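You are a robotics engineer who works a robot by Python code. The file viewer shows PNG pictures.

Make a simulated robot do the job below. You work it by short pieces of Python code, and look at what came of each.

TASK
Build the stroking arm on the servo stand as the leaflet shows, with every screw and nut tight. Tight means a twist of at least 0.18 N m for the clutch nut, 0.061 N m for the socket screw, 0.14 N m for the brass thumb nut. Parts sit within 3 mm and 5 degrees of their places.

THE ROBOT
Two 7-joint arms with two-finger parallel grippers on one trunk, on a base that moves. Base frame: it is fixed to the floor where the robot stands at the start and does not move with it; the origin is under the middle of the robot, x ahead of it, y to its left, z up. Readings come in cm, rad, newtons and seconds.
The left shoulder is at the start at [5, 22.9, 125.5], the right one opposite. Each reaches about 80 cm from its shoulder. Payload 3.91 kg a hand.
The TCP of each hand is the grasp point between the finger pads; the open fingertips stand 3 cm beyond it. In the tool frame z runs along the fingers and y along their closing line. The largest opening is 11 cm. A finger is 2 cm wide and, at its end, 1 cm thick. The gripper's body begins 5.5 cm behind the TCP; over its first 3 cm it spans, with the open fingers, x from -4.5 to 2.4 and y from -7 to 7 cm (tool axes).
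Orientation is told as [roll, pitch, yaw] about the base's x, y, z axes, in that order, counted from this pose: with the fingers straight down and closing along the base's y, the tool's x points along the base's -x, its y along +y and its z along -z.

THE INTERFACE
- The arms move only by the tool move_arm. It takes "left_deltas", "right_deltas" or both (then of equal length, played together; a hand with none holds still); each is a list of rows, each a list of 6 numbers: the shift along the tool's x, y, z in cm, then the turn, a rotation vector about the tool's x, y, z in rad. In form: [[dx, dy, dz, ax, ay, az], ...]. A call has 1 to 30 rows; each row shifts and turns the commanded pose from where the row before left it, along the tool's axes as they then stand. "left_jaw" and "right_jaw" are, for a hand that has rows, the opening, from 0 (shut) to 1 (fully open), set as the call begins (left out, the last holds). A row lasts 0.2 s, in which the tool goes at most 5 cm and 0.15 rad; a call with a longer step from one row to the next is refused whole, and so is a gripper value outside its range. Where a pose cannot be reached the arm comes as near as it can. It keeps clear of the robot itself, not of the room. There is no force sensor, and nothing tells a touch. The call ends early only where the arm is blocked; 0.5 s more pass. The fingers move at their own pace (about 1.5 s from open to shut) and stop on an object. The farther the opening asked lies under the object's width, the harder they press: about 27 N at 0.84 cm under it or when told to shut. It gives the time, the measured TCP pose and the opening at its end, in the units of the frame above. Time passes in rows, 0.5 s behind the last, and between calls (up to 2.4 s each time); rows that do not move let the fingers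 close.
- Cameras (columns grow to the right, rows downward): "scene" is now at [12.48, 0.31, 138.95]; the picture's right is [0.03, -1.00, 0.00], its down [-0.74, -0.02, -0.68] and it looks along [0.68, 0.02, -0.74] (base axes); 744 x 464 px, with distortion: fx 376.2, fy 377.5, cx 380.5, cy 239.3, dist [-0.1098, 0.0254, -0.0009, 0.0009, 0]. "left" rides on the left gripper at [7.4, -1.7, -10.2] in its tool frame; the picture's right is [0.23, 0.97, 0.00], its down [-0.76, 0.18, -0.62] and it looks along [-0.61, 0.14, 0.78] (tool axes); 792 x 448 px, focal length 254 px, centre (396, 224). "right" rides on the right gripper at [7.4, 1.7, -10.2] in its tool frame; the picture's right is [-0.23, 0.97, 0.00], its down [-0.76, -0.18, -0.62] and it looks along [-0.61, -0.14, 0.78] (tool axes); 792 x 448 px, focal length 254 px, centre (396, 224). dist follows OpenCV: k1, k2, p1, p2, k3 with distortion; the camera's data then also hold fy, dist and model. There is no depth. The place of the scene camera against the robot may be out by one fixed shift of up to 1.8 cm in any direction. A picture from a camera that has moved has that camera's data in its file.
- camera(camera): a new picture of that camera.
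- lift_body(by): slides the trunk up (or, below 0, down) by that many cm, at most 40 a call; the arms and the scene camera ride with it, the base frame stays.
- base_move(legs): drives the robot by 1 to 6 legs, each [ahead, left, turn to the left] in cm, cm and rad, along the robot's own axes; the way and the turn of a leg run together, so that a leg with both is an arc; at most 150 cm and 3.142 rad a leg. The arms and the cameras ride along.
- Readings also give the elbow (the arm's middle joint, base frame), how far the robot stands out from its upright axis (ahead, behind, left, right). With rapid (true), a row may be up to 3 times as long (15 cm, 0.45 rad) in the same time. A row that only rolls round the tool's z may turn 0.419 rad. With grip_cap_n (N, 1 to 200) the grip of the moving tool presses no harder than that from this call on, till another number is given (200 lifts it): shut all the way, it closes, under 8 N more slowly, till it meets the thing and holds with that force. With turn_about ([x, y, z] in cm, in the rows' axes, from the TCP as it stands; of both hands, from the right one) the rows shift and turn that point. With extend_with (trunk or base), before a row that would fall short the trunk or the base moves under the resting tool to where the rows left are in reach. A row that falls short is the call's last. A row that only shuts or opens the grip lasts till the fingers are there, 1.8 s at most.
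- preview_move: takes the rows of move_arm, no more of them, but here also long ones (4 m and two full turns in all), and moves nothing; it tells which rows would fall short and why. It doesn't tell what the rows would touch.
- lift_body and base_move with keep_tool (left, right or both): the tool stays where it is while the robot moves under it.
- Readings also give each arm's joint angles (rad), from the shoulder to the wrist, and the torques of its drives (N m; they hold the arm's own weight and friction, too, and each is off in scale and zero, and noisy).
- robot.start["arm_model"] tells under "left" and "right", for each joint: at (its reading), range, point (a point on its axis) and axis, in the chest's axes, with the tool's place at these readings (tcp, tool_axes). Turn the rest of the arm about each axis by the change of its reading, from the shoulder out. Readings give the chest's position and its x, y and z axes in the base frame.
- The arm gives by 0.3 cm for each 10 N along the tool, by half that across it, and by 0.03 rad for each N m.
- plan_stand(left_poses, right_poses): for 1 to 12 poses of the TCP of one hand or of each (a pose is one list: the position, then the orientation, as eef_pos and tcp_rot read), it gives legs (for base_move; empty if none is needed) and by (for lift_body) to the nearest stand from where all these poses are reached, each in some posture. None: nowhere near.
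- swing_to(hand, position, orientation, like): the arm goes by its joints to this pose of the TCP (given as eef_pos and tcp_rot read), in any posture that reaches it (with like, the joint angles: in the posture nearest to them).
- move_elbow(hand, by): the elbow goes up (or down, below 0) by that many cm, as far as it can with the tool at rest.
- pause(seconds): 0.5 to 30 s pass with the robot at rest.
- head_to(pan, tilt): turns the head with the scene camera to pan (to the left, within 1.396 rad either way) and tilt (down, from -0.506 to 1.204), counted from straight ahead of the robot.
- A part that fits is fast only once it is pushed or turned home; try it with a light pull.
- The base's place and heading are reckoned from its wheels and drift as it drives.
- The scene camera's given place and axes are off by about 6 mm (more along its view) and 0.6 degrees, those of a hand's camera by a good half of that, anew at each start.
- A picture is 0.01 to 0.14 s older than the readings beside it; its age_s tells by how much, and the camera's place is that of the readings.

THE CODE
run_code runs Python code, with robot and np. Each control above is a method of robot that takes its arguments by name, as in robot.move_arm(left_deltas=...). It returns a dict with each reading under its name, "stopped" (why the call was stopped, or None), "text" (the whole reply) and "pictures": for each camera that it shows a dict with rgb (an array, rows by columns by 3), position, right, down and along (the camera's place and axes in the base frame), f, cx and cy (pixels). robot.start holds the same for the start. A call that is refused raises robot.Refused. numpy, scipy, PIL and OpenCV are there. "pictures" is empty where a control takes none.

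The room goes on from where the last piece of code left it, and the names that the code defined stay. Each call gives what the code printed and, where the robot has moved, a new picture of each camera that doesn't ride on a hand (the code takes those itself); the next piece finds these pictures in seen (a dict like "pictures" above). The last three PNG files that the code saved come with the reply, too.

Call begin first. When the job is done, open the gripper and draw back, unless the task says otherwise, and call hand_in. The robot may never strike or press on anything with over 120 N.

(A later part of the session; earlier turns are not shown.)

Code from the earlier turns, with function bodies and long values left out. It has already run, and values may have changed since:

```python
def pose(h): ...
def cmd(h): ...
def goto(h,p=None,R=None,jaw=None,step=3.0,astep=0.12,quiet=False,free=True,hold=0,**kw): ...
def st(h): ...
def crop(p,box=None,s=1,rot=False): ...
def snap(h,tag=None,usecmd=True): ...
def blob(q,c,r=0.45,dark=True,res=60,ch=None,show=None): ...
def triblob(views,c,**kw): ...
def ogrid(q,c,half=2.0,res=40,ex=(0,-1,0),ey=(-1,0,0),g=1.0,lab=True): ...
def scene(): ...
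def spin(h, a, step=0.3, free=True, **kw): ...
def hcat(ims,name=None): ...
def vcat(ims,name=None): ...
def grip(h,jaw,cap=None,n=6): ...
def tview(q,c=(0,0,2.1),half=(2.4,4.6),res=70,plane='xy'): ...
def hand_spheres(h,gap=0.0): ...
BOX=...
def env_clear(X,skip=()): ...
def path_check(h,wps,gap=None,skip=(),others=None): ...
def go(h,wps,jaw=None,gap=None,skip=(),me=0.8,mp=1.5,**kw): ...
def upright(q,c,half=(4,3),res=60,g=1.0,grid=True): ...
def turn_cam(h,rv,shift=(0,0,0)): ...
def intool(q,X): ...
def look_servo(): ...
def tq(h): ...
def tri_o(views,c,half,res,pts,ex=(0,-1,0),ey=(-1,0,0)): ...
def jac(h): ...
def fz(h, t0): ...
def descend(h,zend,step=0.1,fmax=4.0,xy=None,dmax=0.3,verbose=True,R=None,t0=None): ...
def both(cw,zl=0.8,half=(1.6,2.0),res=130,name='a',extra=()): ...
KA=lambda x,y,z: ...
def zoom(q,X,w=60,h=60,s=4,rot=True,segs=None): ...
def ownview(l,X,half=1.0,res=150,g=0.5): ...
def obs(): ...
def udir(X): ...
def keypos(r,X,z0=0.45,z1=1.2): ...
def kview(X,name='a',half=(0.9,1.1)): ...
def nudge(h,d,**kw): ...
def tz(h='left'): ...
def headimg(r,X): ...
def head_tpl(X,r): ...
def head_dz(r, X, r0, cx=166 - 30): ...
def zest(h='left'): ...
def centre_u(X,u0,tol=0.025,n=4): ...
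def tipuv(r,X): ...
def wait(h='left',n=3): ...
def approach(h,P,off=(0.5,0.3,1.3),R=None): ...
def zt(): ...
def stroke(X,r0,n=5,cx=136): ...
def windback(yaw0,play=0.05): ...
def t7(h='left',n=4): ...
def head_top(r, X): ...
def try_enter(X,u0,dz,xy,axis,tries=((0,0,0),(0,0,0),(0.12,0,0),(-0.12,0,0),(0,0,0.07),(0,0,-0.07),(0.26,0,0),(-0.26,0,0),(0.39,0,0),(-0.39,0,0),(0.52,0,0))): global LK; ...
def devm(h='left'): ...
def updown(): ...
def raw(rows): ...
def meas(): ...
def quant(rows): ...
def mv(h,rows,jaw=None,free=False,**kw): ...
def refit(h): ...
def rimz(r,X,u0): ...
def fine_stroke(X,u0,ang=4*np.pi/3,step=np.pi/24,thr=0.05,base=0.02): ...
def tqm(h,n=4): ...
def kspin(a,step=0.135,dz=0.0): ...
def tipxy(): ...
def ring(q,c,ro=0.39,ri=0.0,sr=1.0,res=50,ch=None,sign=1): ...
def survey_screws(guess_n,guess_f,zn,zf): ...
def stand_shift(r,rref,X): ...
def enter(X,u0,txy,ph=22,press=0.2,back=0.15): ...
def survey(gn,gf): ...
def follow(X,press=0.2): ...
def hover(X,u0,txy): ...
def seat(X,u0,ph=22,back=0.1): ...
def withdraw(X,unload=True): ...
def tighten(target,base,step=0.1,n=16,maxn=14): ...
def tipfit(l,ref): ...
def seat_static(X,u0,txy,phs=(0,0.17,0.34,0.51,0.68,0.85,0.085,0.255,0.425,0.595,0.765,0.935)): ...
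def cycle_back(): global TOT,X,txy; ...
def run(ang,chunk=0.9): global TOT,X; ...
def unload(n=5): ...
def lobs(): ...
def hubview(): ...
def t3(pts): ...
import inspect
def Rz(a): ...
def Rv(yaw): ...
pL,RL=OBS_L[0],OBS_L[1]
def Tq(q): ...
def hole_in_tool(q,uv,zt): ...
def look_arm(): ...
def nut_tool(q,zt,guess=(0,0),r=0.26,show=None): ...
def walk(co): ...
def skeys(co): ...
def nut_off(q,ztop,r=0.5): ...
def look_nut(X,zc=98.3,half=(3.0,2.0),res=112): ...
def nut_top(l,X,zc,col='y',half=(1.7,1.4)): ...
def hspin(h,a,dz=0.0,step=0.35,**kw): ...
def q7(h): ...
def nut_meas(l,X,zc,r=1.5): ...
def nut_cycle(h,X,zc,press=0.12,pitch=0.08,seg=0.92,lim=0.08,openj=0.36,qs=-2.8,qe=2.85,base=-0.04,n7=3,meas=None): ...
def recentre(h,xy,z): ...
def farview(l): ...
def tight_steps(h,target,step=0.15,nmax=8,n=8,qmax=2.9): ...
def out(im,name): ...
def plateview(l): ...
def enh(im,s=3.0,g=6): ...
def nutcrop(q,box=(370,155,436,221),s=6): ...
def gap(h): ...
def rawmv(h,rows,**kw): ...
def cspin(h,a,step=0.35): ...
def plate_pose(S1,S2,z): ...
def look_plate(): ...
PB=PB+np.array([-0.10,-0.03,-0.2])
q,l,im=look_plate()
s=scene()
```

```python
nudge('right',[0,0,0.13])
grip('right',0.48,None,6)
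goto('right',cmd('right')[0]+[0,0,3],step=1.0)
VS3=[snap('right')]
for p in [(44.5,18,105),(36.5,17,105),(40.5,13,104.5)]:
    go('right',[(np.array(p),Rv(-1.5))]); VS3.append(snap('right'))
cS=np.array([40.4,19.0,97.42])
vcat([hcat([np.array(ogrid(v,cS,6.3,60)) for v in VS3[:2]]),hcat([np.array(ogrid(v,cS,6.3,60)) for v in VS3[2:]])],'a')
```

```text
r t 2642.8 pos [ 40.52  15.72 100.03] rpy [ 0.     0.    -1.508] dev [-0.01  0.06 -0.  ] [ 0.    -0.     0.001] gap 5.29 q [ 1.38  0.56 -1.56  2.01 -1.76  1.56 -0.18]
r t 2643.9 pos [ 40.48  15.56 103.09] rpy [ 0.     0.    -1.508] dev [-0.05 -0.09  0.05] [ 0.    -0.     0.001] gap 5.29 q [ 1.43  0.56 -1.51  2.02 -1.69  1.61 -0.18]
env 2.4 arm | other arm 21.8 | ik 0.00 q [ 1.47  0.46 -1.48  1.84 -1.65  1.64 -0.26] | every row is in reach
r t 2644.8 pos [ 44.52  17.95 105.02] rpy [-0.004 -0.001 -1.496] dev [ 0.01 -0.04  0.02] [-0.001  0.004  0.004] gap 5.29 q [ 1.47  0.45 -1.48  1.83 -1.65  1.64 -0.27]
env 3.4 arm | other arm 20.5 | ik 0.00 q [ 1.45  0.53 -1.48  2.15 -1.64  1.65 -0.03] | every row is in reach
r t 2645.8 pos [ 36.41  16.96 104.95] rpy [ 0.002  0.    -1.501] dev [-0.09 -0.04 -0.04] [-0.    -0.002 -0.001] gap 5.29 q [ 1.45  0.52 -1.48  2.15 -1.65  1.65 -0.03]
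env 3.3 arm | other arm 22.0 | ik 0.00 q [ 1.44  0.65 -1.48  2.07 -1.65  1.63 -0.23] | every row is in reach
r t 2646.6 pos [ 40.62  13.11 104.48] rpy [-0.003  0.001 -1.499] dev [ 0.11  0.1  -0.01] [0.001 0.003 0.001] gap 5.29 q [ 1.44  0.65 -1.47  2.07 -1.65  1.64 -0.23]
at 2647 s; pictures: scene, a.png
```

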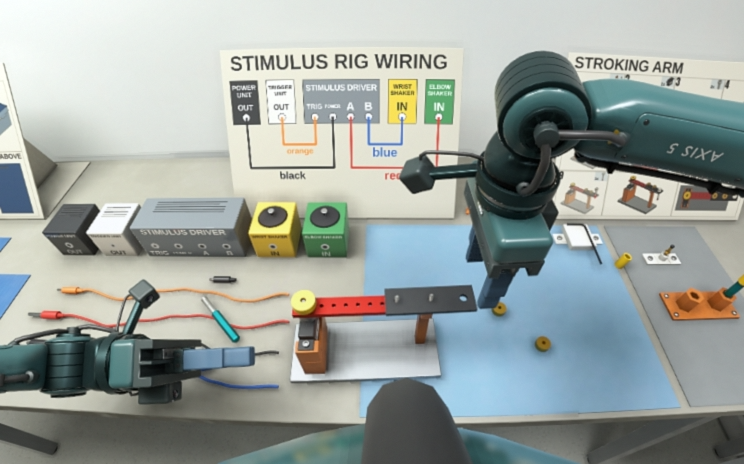

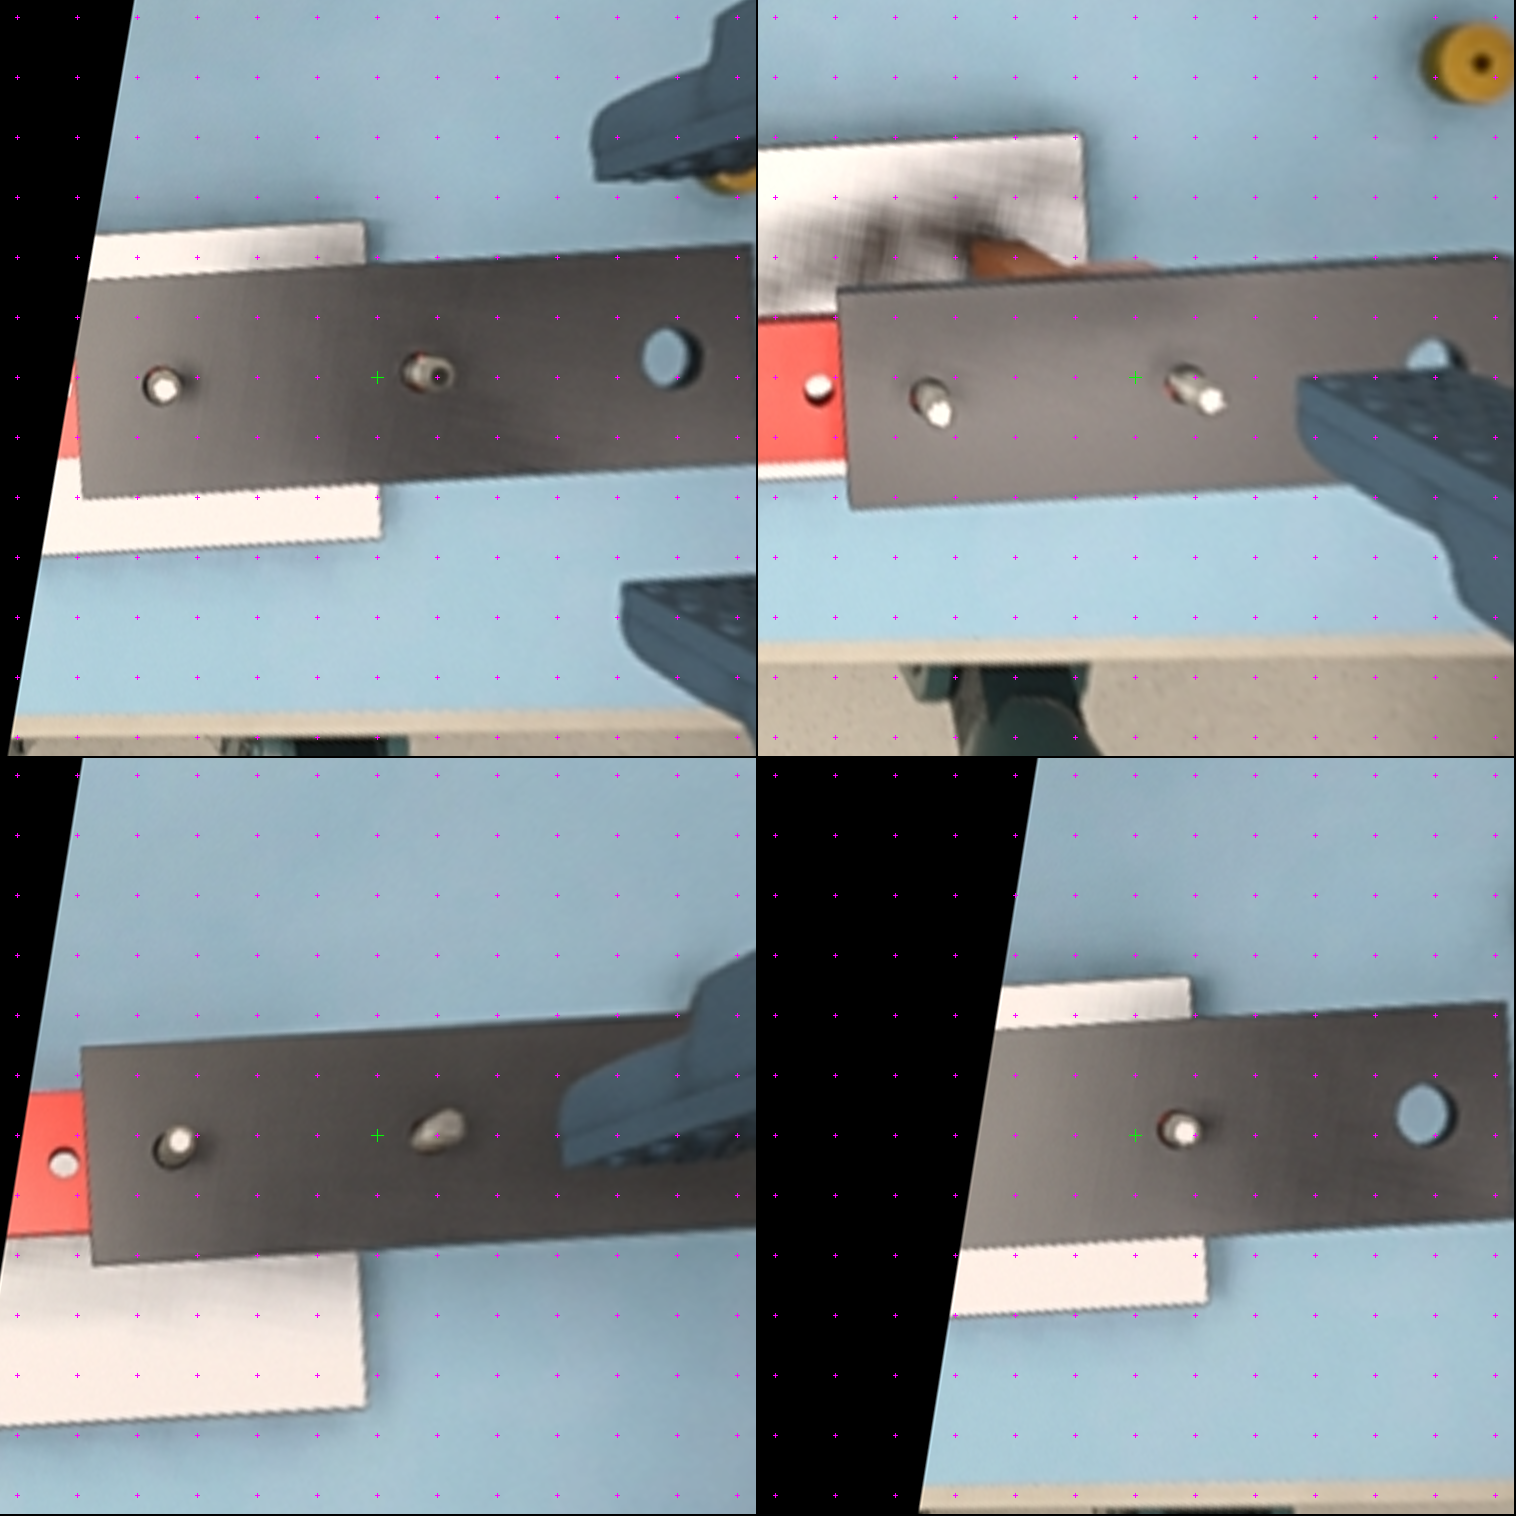

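```python
BOX['blk']=([38.4,12.5,96.8],[42.6,24.1,98.5])
S1=np.array([40.20,22.55,98.45]); S2=np.array([40.42,18.29,98.45])
pL2=np.array([29.5,33.6,100.1])
go('left',[(pL+[-1.5,0,2.4],RL),(pL2,RL)])
l=snap('left'); print(l['position'])
BN=np.array([46.0,6.0,86.7])
go('right',[(np.array([46,5,104.5]),Rv(-1.5)),(np.array([46,6,93.]),Rv(-1.5))],jaw=0.36)
q=snap('right')
print(blob(q,BN,r=0.45))
hcat([np.array(upright(l,np.array([40.3,20.4,98.0]),(4,2.5),90,g=0.5)),q['rgb']],'a')
```

```text
env 3.5 tower | other arm 18.0 | ik 0.00 q [ 1.05  1.19 -2.03  2.15  0.42  0.67 -1.74] | every row is in reach
l t 2648.3 pos [ 29.61  33.54 100.11] rpy [ 1.606  0.456 -3.036] dev [ 0.1  -0.05  0.01] [-0.001  0.001 -0.004] gap 0.0 q [ 1.08  1.18 -2.05  2.14  0.44  0.67 -1.74]
[ 36.113  44.42  101.539]
env 3.1 blk | other arm 20.3 | ik 0.00 q [ 1.25  0.77 -1.58  1.83 -1.85  1.41 -0.56] | every row is in reach
r t 2650.9 pos [46.14  6.13 93.05] rpy [-0.001  0.    -1.499] dev [0.14 0.13 0.05] [-0.     0.001  0.001] gap 3.93 q [ 1.23  0.76 -1.57  1.82 -1.87  1.41 -0.56]
(array([45.895,  6.06 , 86.7  ]), np.float64(0.5164038623904293))
at 2651 s; pictures: scene, a.png
```

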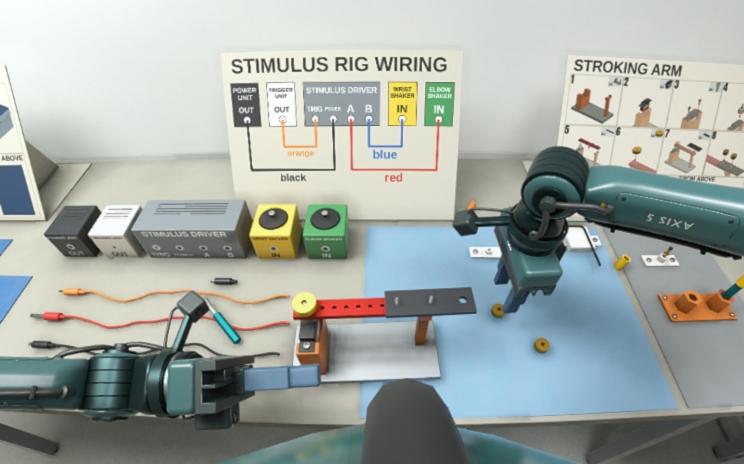

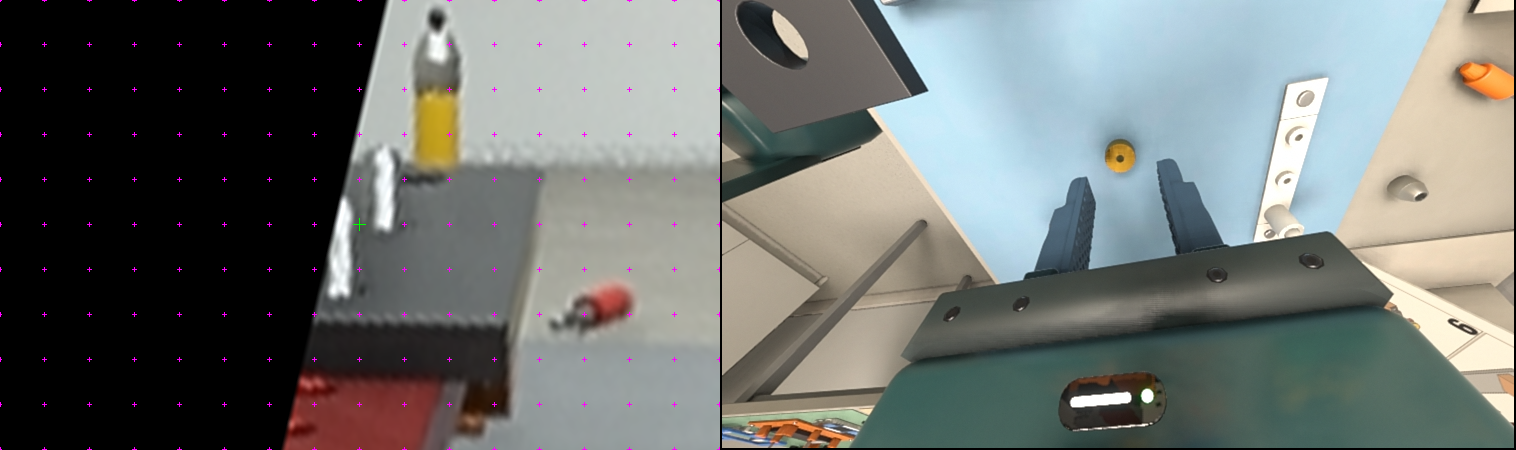

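```python
camL=np.array([36.1,44.9,101.5])
Rr=Rz(0.2)
pL3=camL+Rr@(pL2-np.array([36.1,44.42,101.5])); RL3=Rr@RL
go('left',[(pL3,RL3)])
l=snap('left')
BN=np.array([45.9,6.06,86.7])
go('right',[(np.array([BN[0],BN[1],90.]),Rv(-1.5))],mp=1.0)
SB=[snap('right')]
approach('right',np.array([BN[0],BN[1],88.6]))
SB.append(snap('right'))
spin('right',1.5,step=0.4); SB.append(snap('right'))
spin('right',1.5,step=0.4); SB.append(snap('right'))
r=triblob(SB,BN,r=0.42); print(r)
hcat([np.array(upright(l,np.array([40.3,20.4,98.0]),(4,2.5),90,g=0.5))]+[np.array(tview(q,(0,0,Tq(q)[0][2]-r[0][2]),(1.6,2.2),100)) for q in SB[1:3]],'a')
```

```text
env 1.9 tower | other arm 19.1 | ik 0.00 q [ 0.89  1.18 -1.89  2.17  0.74  0.58 -2.05] | every row is in reach
l t 2651.7 pos [ 31.7   32.98 100.13] rpy [ 1.607  0.462 -2.833] dev [-0.06 -0.    0.02] [ 0.    -0.005 -0.001] gap 0.0 q [ 0.87  1.18 -1.87  2.17  0.72  0.58 -2.04]
env 1.7 bench | other arm 18.6 | ik 0.00 q [ 1.18  0.75 -1.59  1.78 -1.92  1.35 -0.56] | every row is in reach
r t 2652.6 pos [46.01  6.1  89.97] rpy [-0.001  0.    -1.499] dev [ 0.1   0.04 -0.03] [-0.     0.001  0.001] gap 3.93 q [ 1.2   0.75 -1.62  1.78 -1.91  1.34 -0.56]
(array([45.892,  6.061, 86.762]), [0.125, 0.054, 0.098, 0.052], array([0.54, 0.54, 0.51, 0.5 ]))
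at 2658 s; pictures: scene, a.png
```

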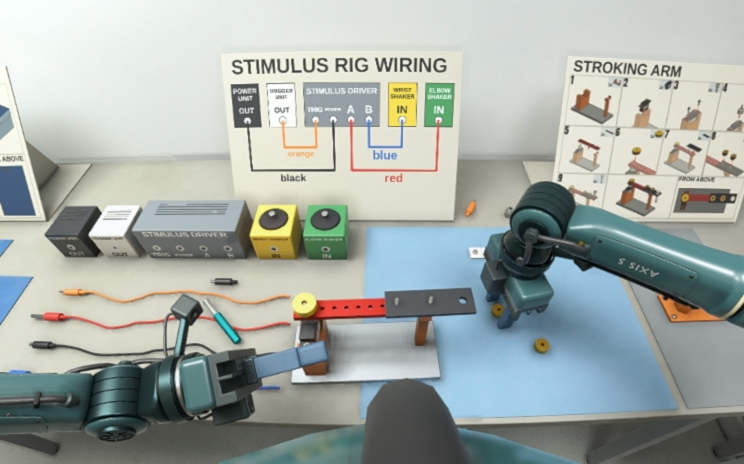

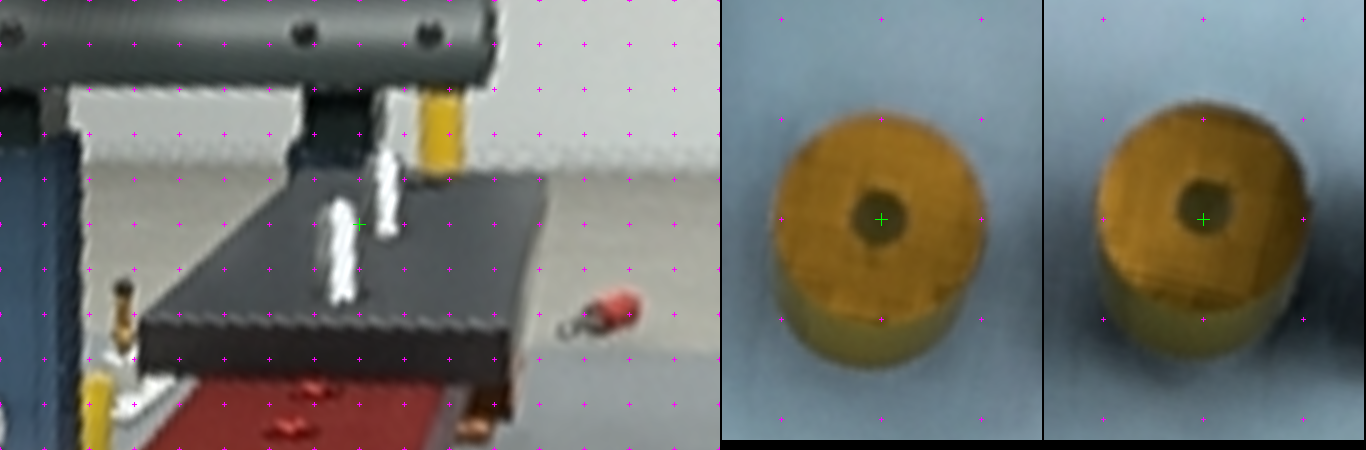

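```python
l2=snap('left')
a=np.array(upright(l,np.array([40.3,20.4,97.5]),(4,2.5),90,g=0.5)); b=np.array(upright(l2,np.array([40.3,20.4,97.5]),(4,2.5),90,g=0.5))
hcat([a,b],'a')
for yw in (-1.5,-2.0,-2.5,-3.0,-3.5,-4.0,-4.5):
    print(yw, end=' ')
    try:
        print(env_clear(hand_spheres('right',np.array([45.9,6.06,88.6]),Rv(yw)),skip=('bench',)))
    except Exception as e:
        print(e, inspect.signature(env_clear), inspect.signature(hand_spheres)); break
```

```text
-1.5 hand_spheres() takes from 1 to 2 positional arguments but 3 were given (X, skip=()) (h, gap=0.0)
at 2658 s; pictures: a.png
```

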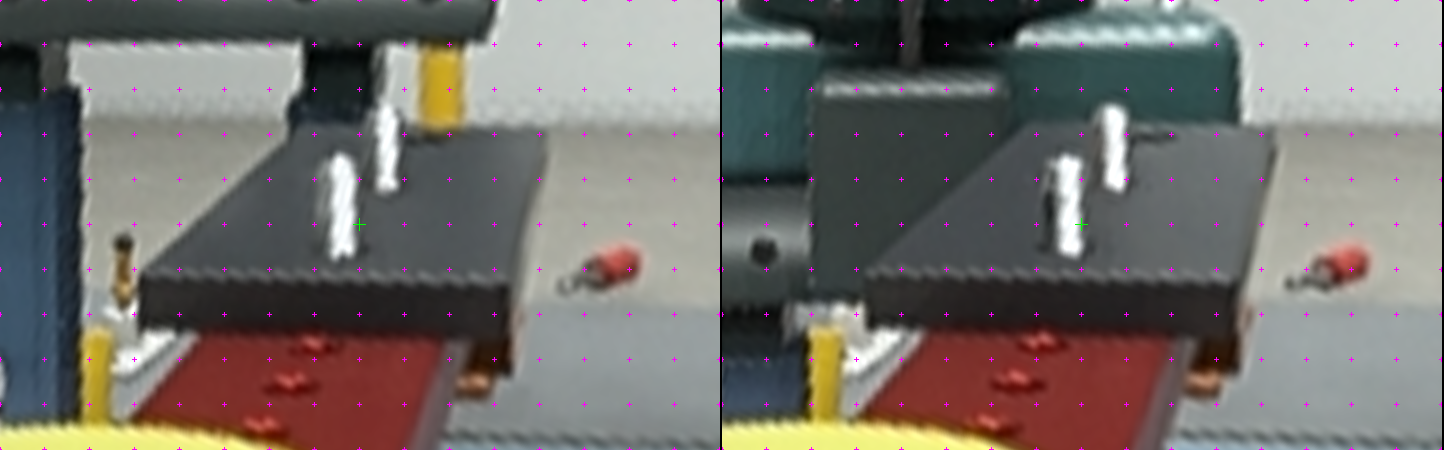

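```python
BN=r[0]
def nut_in_tool(ztop,rad=0.42):
    q=snap('right'); p,R=Tq(q); zt_=pose('right')[0][2]-ztop
    b=blob(q,p+R@np.array([0,0,zt_]),r=rad); o=intool(q,b[0]); return q,o,b[1]
for i in range(3):
    q,o,d=nut_in_tool(86.76); print(o,d,pose('right')[0])
    e=o[:2]-np.array([0.0,0.03])
    if abs(e[0])<0.045 and abs(e[1])<0.1: break
    nudge('right',Tq(q)[1]@np.array([e[0],e[1],0]))
grip('right',0.0,None,7)
zg=pose('right')[0][2]
q,o,d=nut_in_tool(86.76); print(o,d,pose('right')[0])
ZT=zg-86.76
print(path_check('right',[(np.array([45.9,6.06,104.]),cmd('right')[1])],gap=2.1,skip=('bench',)))
out(tview(q,(0,0,ZT),(2,2),120),'a')
```

```text
[-0.135  0.127  1.9  ] 0.4923880887842982 [45.91   5.965 88.66 ]
[-0.033  0.035  1.89 ] 0.5051518835201998 [45.893  6.226 88.65 ]
r t 2660.1 pos [45.89  6.23 88.64] rpy [0.    0.003 1.778] dev [0.11 0.08 0.02] [-0.003 -0.    -0.005] gap 2.09 q [ 0.9   0.71 -1.27  1.76 -2.09  1.51  2.35]
[0.015 0.054 1.88 ] 0.49112947192878814 [45.893  6.226 88.64 ]
env 2.2 blk | other arm 22.0 | ik 0.00 q [ 1.13  0.75 -1.11  1.93 -1.82  1.82  2.44] | every row is in reach
(np.float64(2.1573039319930363), np.float64(21.98380892193757), True)
at 2660 s; pictures: scene, a.png
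```

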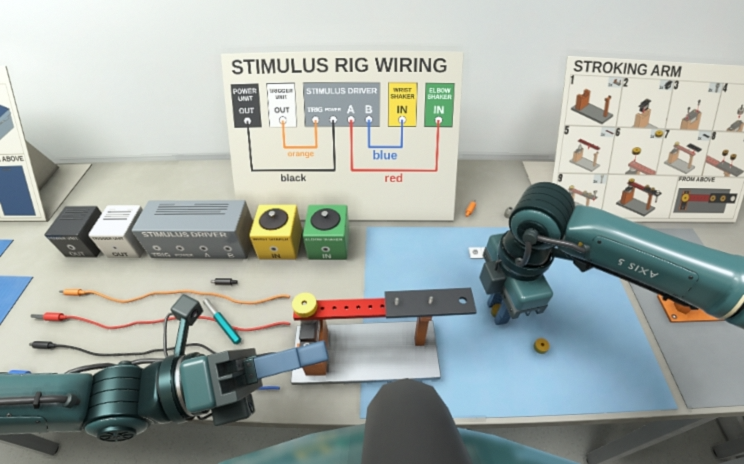

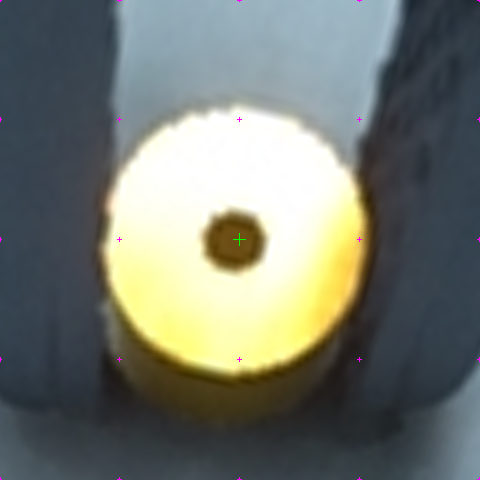

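```python
goto('right',np.array([45.9,6.1,105.]),step=2.0)
go('right',[(np.array([44,9,105.5]),Rv(3.3)),(np.array([41.5,15,105.5]),Rv(-1.5))])
PH=np.array([S2[0],S2[1],104.6])
approach('right',PH)
qa=snap('right'); pa=pose('right')[0]
print(path_check('right',[(PH,Rv(0.0))]))
spin('right',-1.55,step=0.35)
qb=snap('right'); pb=pose('right')[0]
print(pa,pb,cmd('right')[0])
ims=[]
for q in (qa,qb):
    for z in (97.42,98.45):
        ims.append(np.array(ogrid(q,np.array([S2[0],S2[1],z]),1.3,150,g=0.25)))
hcat(ims,'a')
```

```text
r t 2662.4 pos [ 45.9    6.04 105.  ] rpy [0.    0.003 1.778] dev [-0.   -0.05 -0.  ] [-0.002 -0.    -0.005] gap 2.09 q [ 1.2   0.76 -1.16  1.93 -1.78  1.8   2.46]
env 3.9 blk | other arm 15.8 | ik 0.00 q [ 1.33  0.56 -1.34  2.01 -1.71  1.75 -0.23] | every row is in reach
r t 2668.6 pos [ 41.47  14.99 105.43] rpy [-0.002  0.001 -1.503] dev [-0.03 -0.01 -0.07] [ 0.001  0.002 -0.003] gap 2.09 q [ 1.32  0.56 -1.33  2.   -1.72  1.75 -0.23]
env 3.0 arm | other arm 11.8 | ik 0.00 q [ 1.38  0.47 -1.43  1.99 -1.71  1.69 -1.64] | every row is in reach
(np.float64(2.956457630791084), np.float64(11.839419683675468), True)
[ 40.456  18.384 104.52 ] [ 40.365  18.327 104.57 ] [ 40.414  18.285 104.598]
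at 2674 s; pictures: scene, a.png
```

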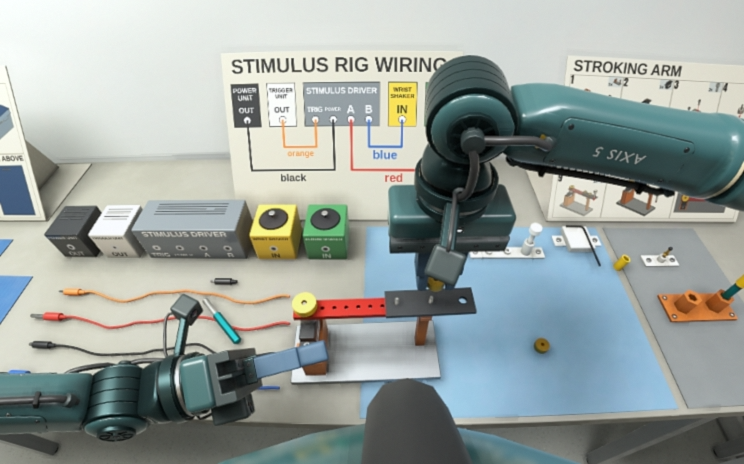

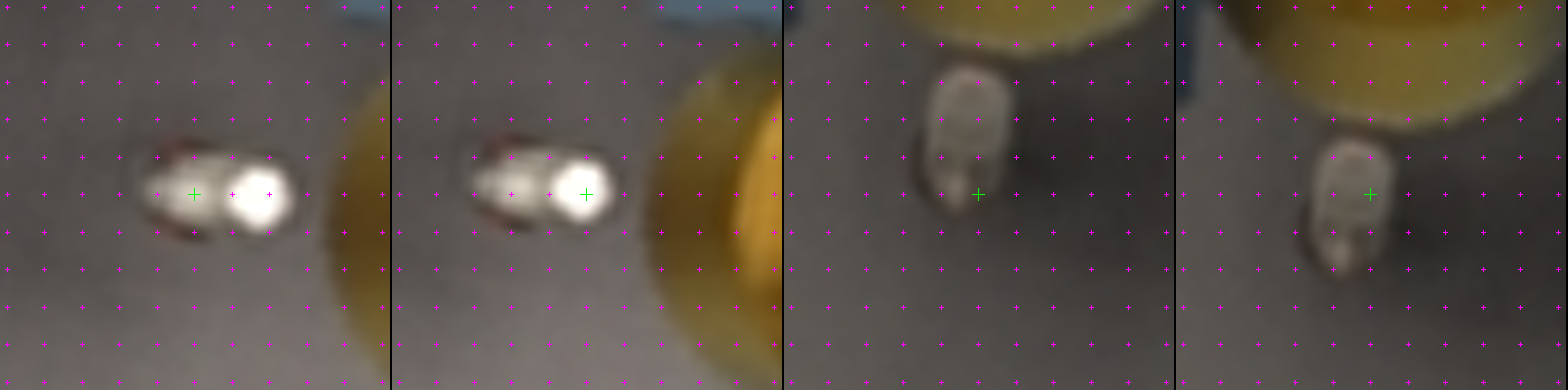

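```python
S2=np.array([40.48,18.41,98.65])
print(path_check('right',[(np.array([S2[0],S2[1],102.4]),Rv(1.2))]))
spin('right',-1.15,step=0.35)
PN=np.array([S2[0],S2[1],102.4])
approach('right',PN)
st('right')
def lview(X,zc,half=(2.2,1.8),res=130):
    l=snap('left'); return np.array(upright(l,np.array([X[0],X[1],zc]),half,res,g=0.5))
out(lview(S2,98.8),'a')
```

```text
env 0.8 arm | other arm 10.8 | ik 0.00 q [ 1.39  0.47 -1.52  1.97 -1.73  1.61 -2.84] | every row is in reach
(np.float64(0.760000000000025), np.float64(10.834702907738162), True)
r t 2677.5 pos [ 40.4   18.33 102.38] rpy [ 0.004 -0.003  1.196] dev [-0.08 -0.07 -0.02] [ 0.004  0.002 -0.004] gap 2.09 q [ 1.38  0.47 -1.5   1.97 -1.73  1.61 -2.84]
at 2678 s; pictures: scene, a.png
```

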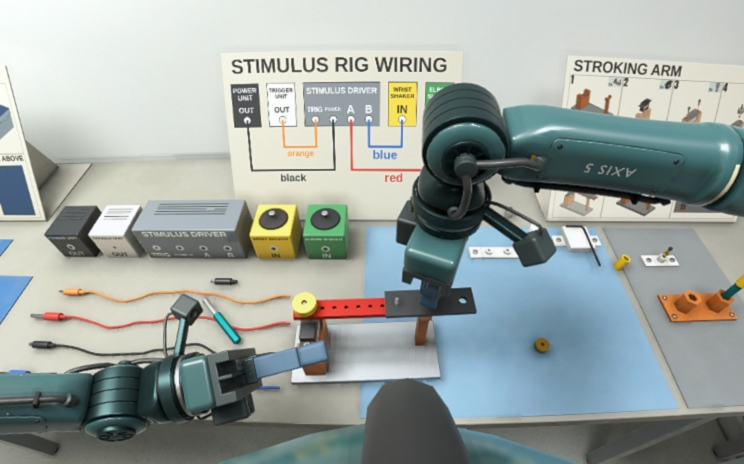

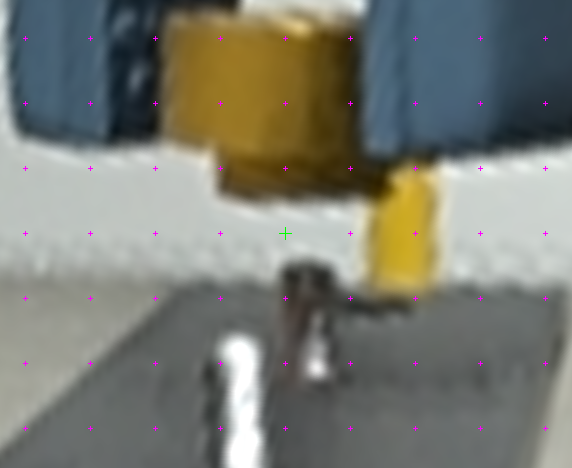

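```python
descend('right',101.2,step=0.08,fmax=2.8)
st('right')
out(lview(S2,98.6),'a')
```

```text
descend [(102.32, 102.43, -0.0), (102.24, 102.43, -0.0), (102.16, 102.16, -0.4), (102.08, 102.09, -0.3), (102.0, 102.08, -1.3), (101.92, 102.08, 0.5), (101.84, 101.96, 0.0), (101.76, 101.96, -0.7), (101.68, 101.72, 0.6), (101.6, 101.59, -0.8), (101.52, 101.58, -1.4), (101.44, 101.48, 1.0), (101.36, 101.37, -0.6), (101.28, 101.38, -1.4), (101.2, 101.37, 2.2), (101.2, 101.37, 2.0)]
r t 2683.6 pos [ 40.51  18.48 101.37] rpy [ 0.004 -0.003  1.196] dev [0.03 0.07 0.17] [ 0.004  0.002 -0.004] gap 2.09 q [ 1.37  0.47 -1.52  1.97 -1.75  1.6  -2.85]
at 2684 s; pictures: scene, a.png
```

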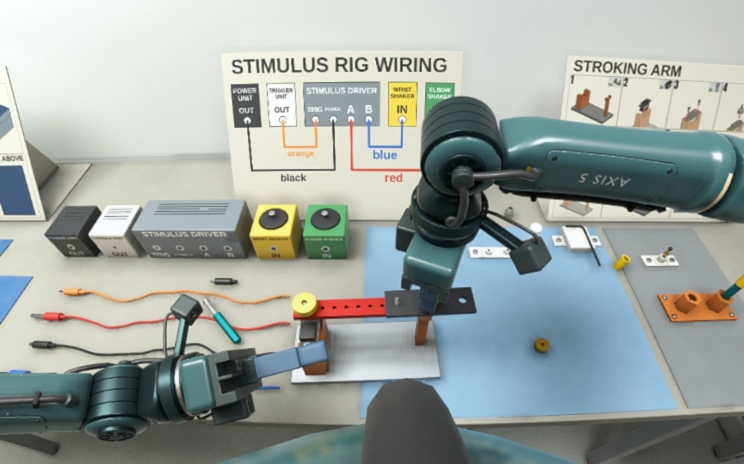

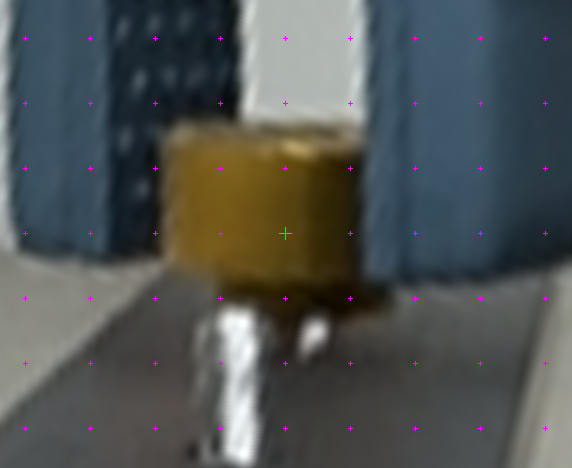

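```python
def cspin(h,a,dz=0.0,step=0.35):
    n=max(1,int(np.ceil(abs(a)/step)))
    rows=[[0,0,0,0,0,a/n] for i in range(n)]
    k=int(round(abs(dz)/0.01))
    for j in range(k): rows[int((j+0.5)*n/k)][2]+=0.01*np.sign(dz)
    return mv(h,rows,free=False)
B7=-0.036
def fwd(h,t0,seg=0.7,pitch=0.08,lim=0.11,qe=2.85,n7=3):
    lg=[]; hit=False
    while q7(h)<qe-0.2:
        a=min(seg,qe-q7(h))
        cspin(h,a,round(pitch*a/6.28,2))
        tt_=t7(h,n7)-B7
        lg.append((round(q7(h),2),float(round(pose(h)[0][2],2)),round(fz(h,t0),1),round(tt_,2),gap(h)))
        if tt_>lim: hit=True; break
    print(lg,np.round(pose(h)[0][:2],2)); return hit
t0=tqm('right',3)
hit=fwd('right',t0)
out(lview(S2,98.6),'a')
```

```text
[(-2.16, 101.36, 1.5, 0.03, 2.09), (-1.46, 101.35, 0.3, 0.02, 2.09), (-0.78, 101.33, -0.0, 0.03, 2.09), (-0.08, 101.32, 0.6, 0.06, 2.09), (0.61, 101.3, -0.6, 0.05, 2.09), (1.32, 101.28, 0.2, 0.03, 2.09), (2.02, 101.35, 1.0, 0.0, 2.09), (2.71, 101.34, 2.7, 0.07, 2.09)] [40.53 18.43]
at 2699 s; pictures: scene, a.png
```

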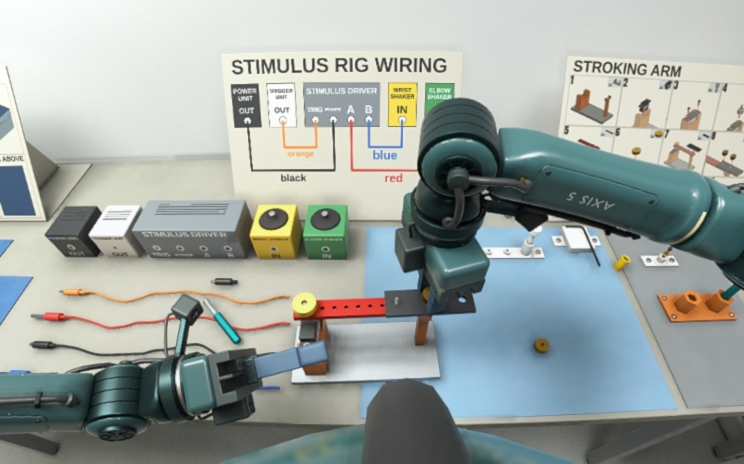

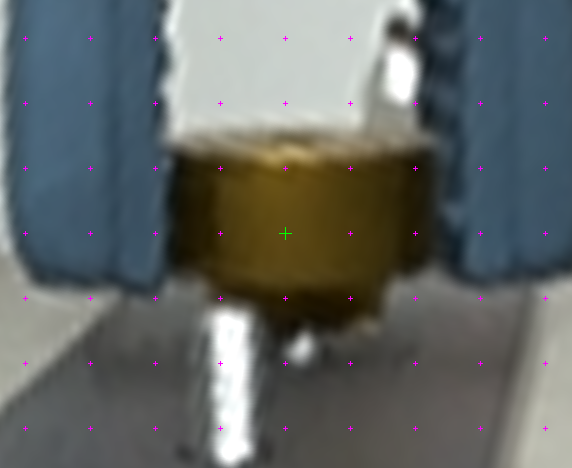

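```python
def brass_cycle(X,top,press=0.1,lim=0.11,seg=0.7,pitch=0.08):
    h='right'
    if gap(h)<2.5:
        mv(h,[[0,0,-0.1,0,0,0]],free=False)
        grip(h,0.275,None,3)
    hspin(h,-(q7(h)+2.8),0,step=0.41)
    recentre(h,X,top+1.78)
    for i in range(3):
        q,o,d=nut_in_tool(top)
        e=o[:2]-np.array([0.0,0.03])
        if abs(e[0])<0.07 and abs(e[1])<0.06: break
        nudge(h,Tq(q)[1]@np.array([e[0],e[1],0])*0.8)
    print('off',np.round(o,2),round(d,2),'cmd',np.round(cmd(h)[0],2))
    Xn=cmd(h)[0][:2].copy()
    t0=tqm(h,3)
    grip(h,0.0,None,5)
    if press: mv(h,[[0,0,press,0,0,0]],free=False)
    return fwd(h,t0,lim=lim,seg=seg,pitch=pitch),Xn
XB=S2[:2].copy(); top=99.42; ims=[]
for i in range(3):
    hit,Xn=brass_cycle(XB,top); XB=0.5*(XB+Xn); top-=0.075
    ims.append(lview(S2,98.6,half=(1.9,1.8)))
    if hit: break
hcat(ims,'a')
```

```text
r t 2700.3 pos [ 40.46  18.49 101.16] rpy [0.003 0.001 1.881] dev [-0.02  0.08 -0.06] [-0.002  0.002 -0.003] gap 3.0 q [ 1.18  0.44 -1.33  1.96 -1.87  1.76  2.71]
off [0.04 0.02 1.71] 0.5 cmd [ 40.47  18.4  101.2 ]
r t 2706.3 pos [ 40.42  18.34 101.12] rpy [-0.002 -0.003  1.115] dev [-0.05 -0.07 -0.08] [ 0.002 -0.003  0.002] gap 2.05 q [ 1.48  0.47 -1.64  1.97 -1.69  1.5  -2.74]
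[(-2.05, 101.11, 4.3, 0.03, 2.05), (-1.35, 101.09, 3.1, 0.06, 2.05), (-0.65, 101.11, 3.3, 0.07, 2.05), (0.04, 101.1, 0.8, 0.05, 2.05), (0.73, 101.13, 0.9, 0.03, 2.05), (1.42, 101.11, 2.0, 0.04, 2.05), (2.11, 101.1, 0.4, -0.01, 2.05), (2.8, 101.06, 1.0, -0.0, 2.05)] [40.44 18.48]
r t 2722.7 pos [ 40.48  18.51 101.15] rpy [0.    0.002 1.797] dev [0.01 0.11 0.03] [-0.002 -0.     0.001] gap 3.06 q [ 1.18  0.44 -1.33  1.96 -1.88  1.76  2.8 ]
off [-0.04  0.07  1.76] 0.49 cmd [ 40.48  18.41 101.12]
r t 2728.6 pos [ 40.5   18.44 101.1 ] rpy [ 0.002 -0.003  1.112] dev [ 0.01  0.03 -0.02] [0.003 0.001 0.003] gap 2.07 q [ 1.47  0.47 -1.64  1.96 -1.7   1.49 -2.75]
[(-2.05, 101.09, 1.9, 0.02, 2.07), (-1.35, 101.08, 1.1, 0.0, 2.07), (-0.66, 101.07, -1.7, -0.01, 2.07), (0.04, 101.06, -0.2, -0.03, 2.07), (0.73, 100.96, 2.1, -0.0, 2.07), (1.42, 100.95, 3.4, 0.03, 2.07), (2.11, 100.95, -0.6, 0.01, 2.07), (2.8, 100.94, 0.7, -0.04, 2.06)] [40.52 18.38]
r t 2746.1 pos [ 40.46  18.43 101.16] rpy [-0.001  0.001  1.794] dev [-0.02  0.01  0.12] [-0.001 -0.001  0.002] gap 3.06 q [ 1.18  0.45 -1.33  1.97 -1.87  1.76  2.8 ]
off [-0.03  0.02  1.66] 0.5 cmd [ 40.47  18.4  101.04]
r t 2752.2 pos [ 40.48  18.38 101.08] rpy [-0.002  0.003  1.112] dev [ 0.01 -0.02  0.04] [-0.003 -0.     0.002] gap 2.06 q [ 1.47  0.47 -1.65  1.96 -1.7   1.49 -2.74]
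[(-2.05, 101.06, 2.3, 0.0, 2.06), (-1.34, 101.05, 2.1, 0.06, 2.06), (-0.65, 101.03, 3.0, 0.03, 2.06), (0.04, 101.08, 2.6, 0.04, 2.06), (0.73, 101.07, 3.2, 0.04, 2.06), (1.41, 101.05, 3.1, 0.01, 2.06), (2.1, 101.04, 2.9, 0.06, 2.06), (2.78, 101.03, 3.3, 0.0, 2.05)] [40.49 18.43]
at 2768 s; pictures: scene, a.png
```

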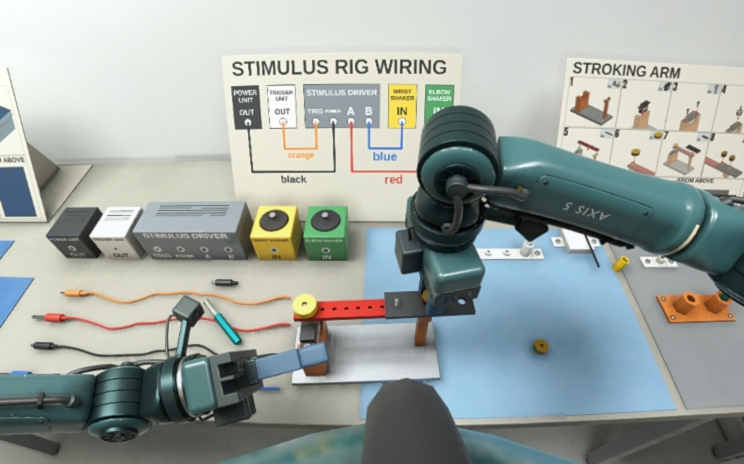

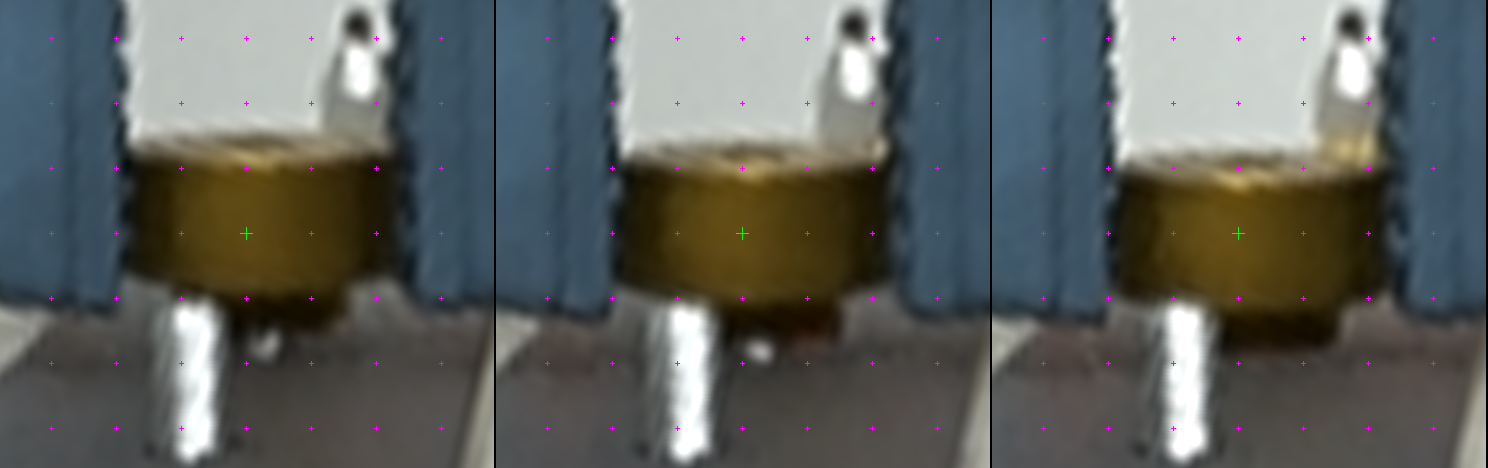

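```python
ims=[]
for i in range(3):
    hit,Xn=brass_cycle(XB,top,press=0.08,lim=0.105); XB=0.5*(XB+Xn); top-=0.075
    ims.append(lview(S2,98.6,half=(1.9,1.8)))
    if hit: break
print(top)
hcat(ims,'a')
```

```text
r t 2768.9 pos [ 40.5   18.43 101.03] rpy [0.001 0.001 1.796] dev [0.03 0.03 0.07] [-0.001  0.001  0.003] gap 2.97 q [ 1.14  0.44 -1.3   1.96 -1.91  1.78  2.78]
off [-0.04  0.09  1.86] 0.49 cmd [ 40.53  18.44 100.98]
r t 2775.6 pos [ 40.47  18.51 101.05] rpy [ 0.005 -0.001  1.098] dev [-0.06  0.07  0.07] [0.003 0.004 0.005] gap 2.05 q [ 1.48  0.47 -1.67  1.96 -1.69  1.47 -2.73]
[(-2.03, 101.04, 3.0, 0.03, 2.05), (-1.34, 101.02, 3.3, 0.05, 2.05), (-0.65, 100.95, 3.2, 0.08, 2.05), (0.05, 100.94, 2.8, 0.08, 2.05), (0.74, 100.94, 1.3, 0.12, 2.06)] [40.53 18.42]
99.11999999999999
at 2785 s; pictures: scene, a.png
```

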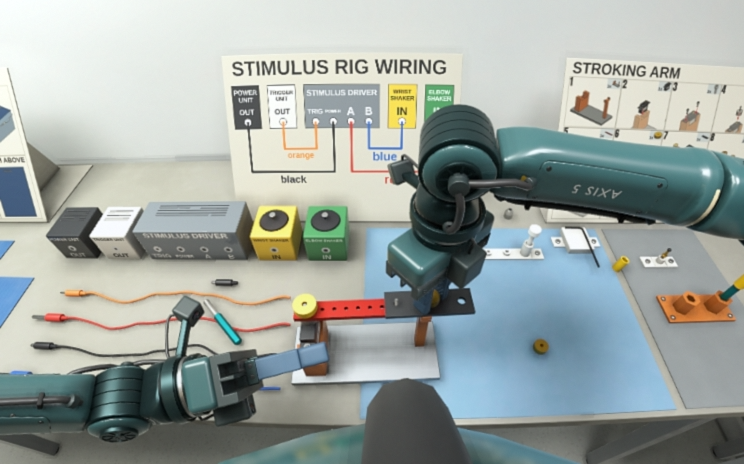

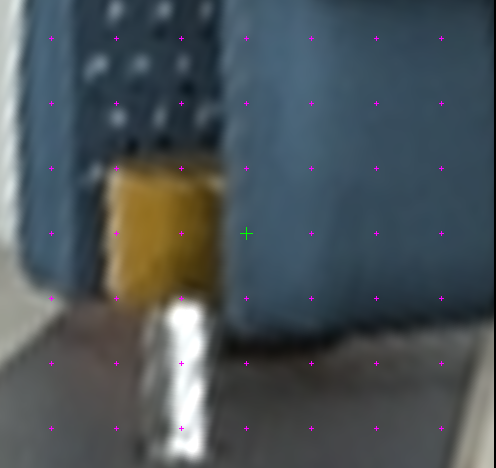

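```python
def fine(h,n,step=0.1,n7=4):
    lg=[]
    for i in range(n):
        if q7(h)+step>2.92: break
        cspin(h,step); tt_=t7(h,n7)-B7; lg.append((round(q7(h),2),round(tt_,2),gap(h)))
    print(lg); st(h); return lg
mv('right',[[0,0,-0.08,0,0,0]],free=False)
lg=fine('right',21,0.1)
out(lview(S2,98.4,half=(2.4,1.8)),'a')
```

```text
[(0.84, 0.13, 2.03), (0.94, 0.1, 2.03), (1.04, 0.18, 2.03), (1.14, 0.15, 2.03), (1.24, 0.11, 2.1), (1.33, 0.13, 2.1), (1.43, 0.06, 2.09), (1.53, 0.04, 2.05), (1.63, 0.1, 2.05), (1.73, 0.16, 2.07), (1.82, 0.15, 2.07), (1.92, 0.12, 2.08), (2.01, 0.1, 2.1), (2.11, 0.08, 2.09), (2.22, 0.03, 2.07), (2.31, 0.11, 2.06), (2.4, 0.14, 2.07), (2.5, 0.16, 2.07), (2.6, 0.11, 2.09), (2.7, 0.1, 2.07), (2.8, 0.02, 2.06)]
r t 2827.8 pos [ 40.41  18.44 101.  ] rpy [0.004 0.003 1.777] dev [-0.13 -0.01  0.07] [-0.004  0.003  0.001] gap 2.06 q [ 1.14  0.44 -1.3   1.96 -1.91  1.79  2.8 ]
at 2828 s; pictures: scene, a.png
```

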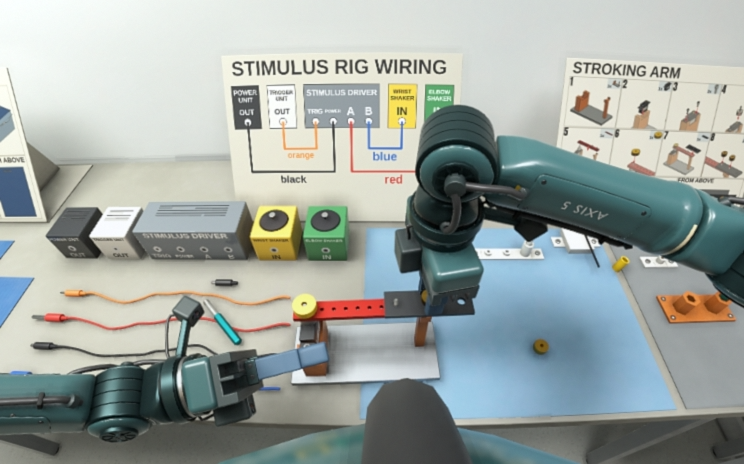

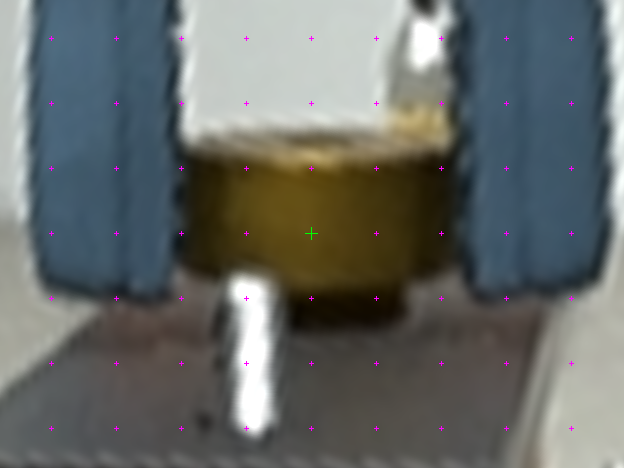

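```python
def regrip(X,top,dz=1.7,qs=-2.8):
    h='right'
    if gap(h)<2.5:
        cspin(h,-0.006); grip(h,0.275,None,3)
    hspin(h,-(q7(h)-qs),0,step=0.41)
    recentre(h,X,top+dz)
    for i in range(4):
        q,o,d=nut_in_tool(top)
        e=o[:2]-np.array([0.0,0.03])
        if abs(e[0])<0.07 and abs(e[1])<0.06: break
        nudge(h,Tq(q)[1]@np.array([e[0],e[1],0])*0.8)
    print('off',np.round(o,2),round(d,2),'cmd',np.round(cmd(h)[0],2))
    grip(h,0.0,None,5)
top=99.12
regrip(XB,top)
cspin('right',3.9,step=0.1) if False else [cspin('right',1.3,step=0.1) for _ in range(3)]
lg=fine('right',22,0.075)
out(lview(S2,98.4,half=(2.4,1.8)),'a')
```

```text
r t 2829.0 pos [ 40.55  18.56 100.9 ] rpy [ 0.001 -0.005  1.78 ] dev [ 0.02  0.12 -0.03] [ 0.005  0.002 -0.002] gap 2.99 q [ 1.13  0.44 -1.29  1.96 -1.91  1.78  2.79]
off [-0.05  0.05  1.74] 0.5 cmd [ 40.5   18.43 100.82]
r t 2834.5 pos [ 40.49  18.48 100.86] rpy [ 0.002 -0.003  1.096] dev [-0.01  0.05  0.04] [0.003 0.    0.002] gap 2.04 q [ 1.46  0.47 -1.66  1.96 -1.72  1.48 -2.73]
[(1.2, 0.13, 2.1), (1.28, 0.1, 2.11), (1.35, 0.07, 2.11), (1.43, 0.06, 2.1), (1.5, 0.04, 2.04), (1.57, 0.09, 2.03), (1.65, 0.13, 2.07), (1.72, 0.15, 2.08), (1.8, 0.14, 2.11), (1.87, 0.09, 2.09), (1.94, 0.1, 2.09), (2.02, 0.02, 2.06), (2.08, 0.09, 2.03), (2.16, 0.08, 2.03), (2.23, 0.14, 2.09), (2.31, 0.12, 2.06), (2.38, 0.12, 2.09), (2.45, 0.06, 2.09), (2.53, 0.08, 2.1), (2.6, -0.0, 2.09), (2.67, 0.1, 2.04), (2.74, 0.13, 2.06)]
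r t 2888.6 pos [ 40.48  18.5  100.76] rpy [-0.001 -0.002  1.83 ] dev [-0.03  0.07 -0.06] [ 0.002 -0.001  0.003] gap 2.06 q [ 1.13  0.44 -1.3   1.96 -1.91  1.78  2.74]
at 2889 s; pictures: scene, a.png
```

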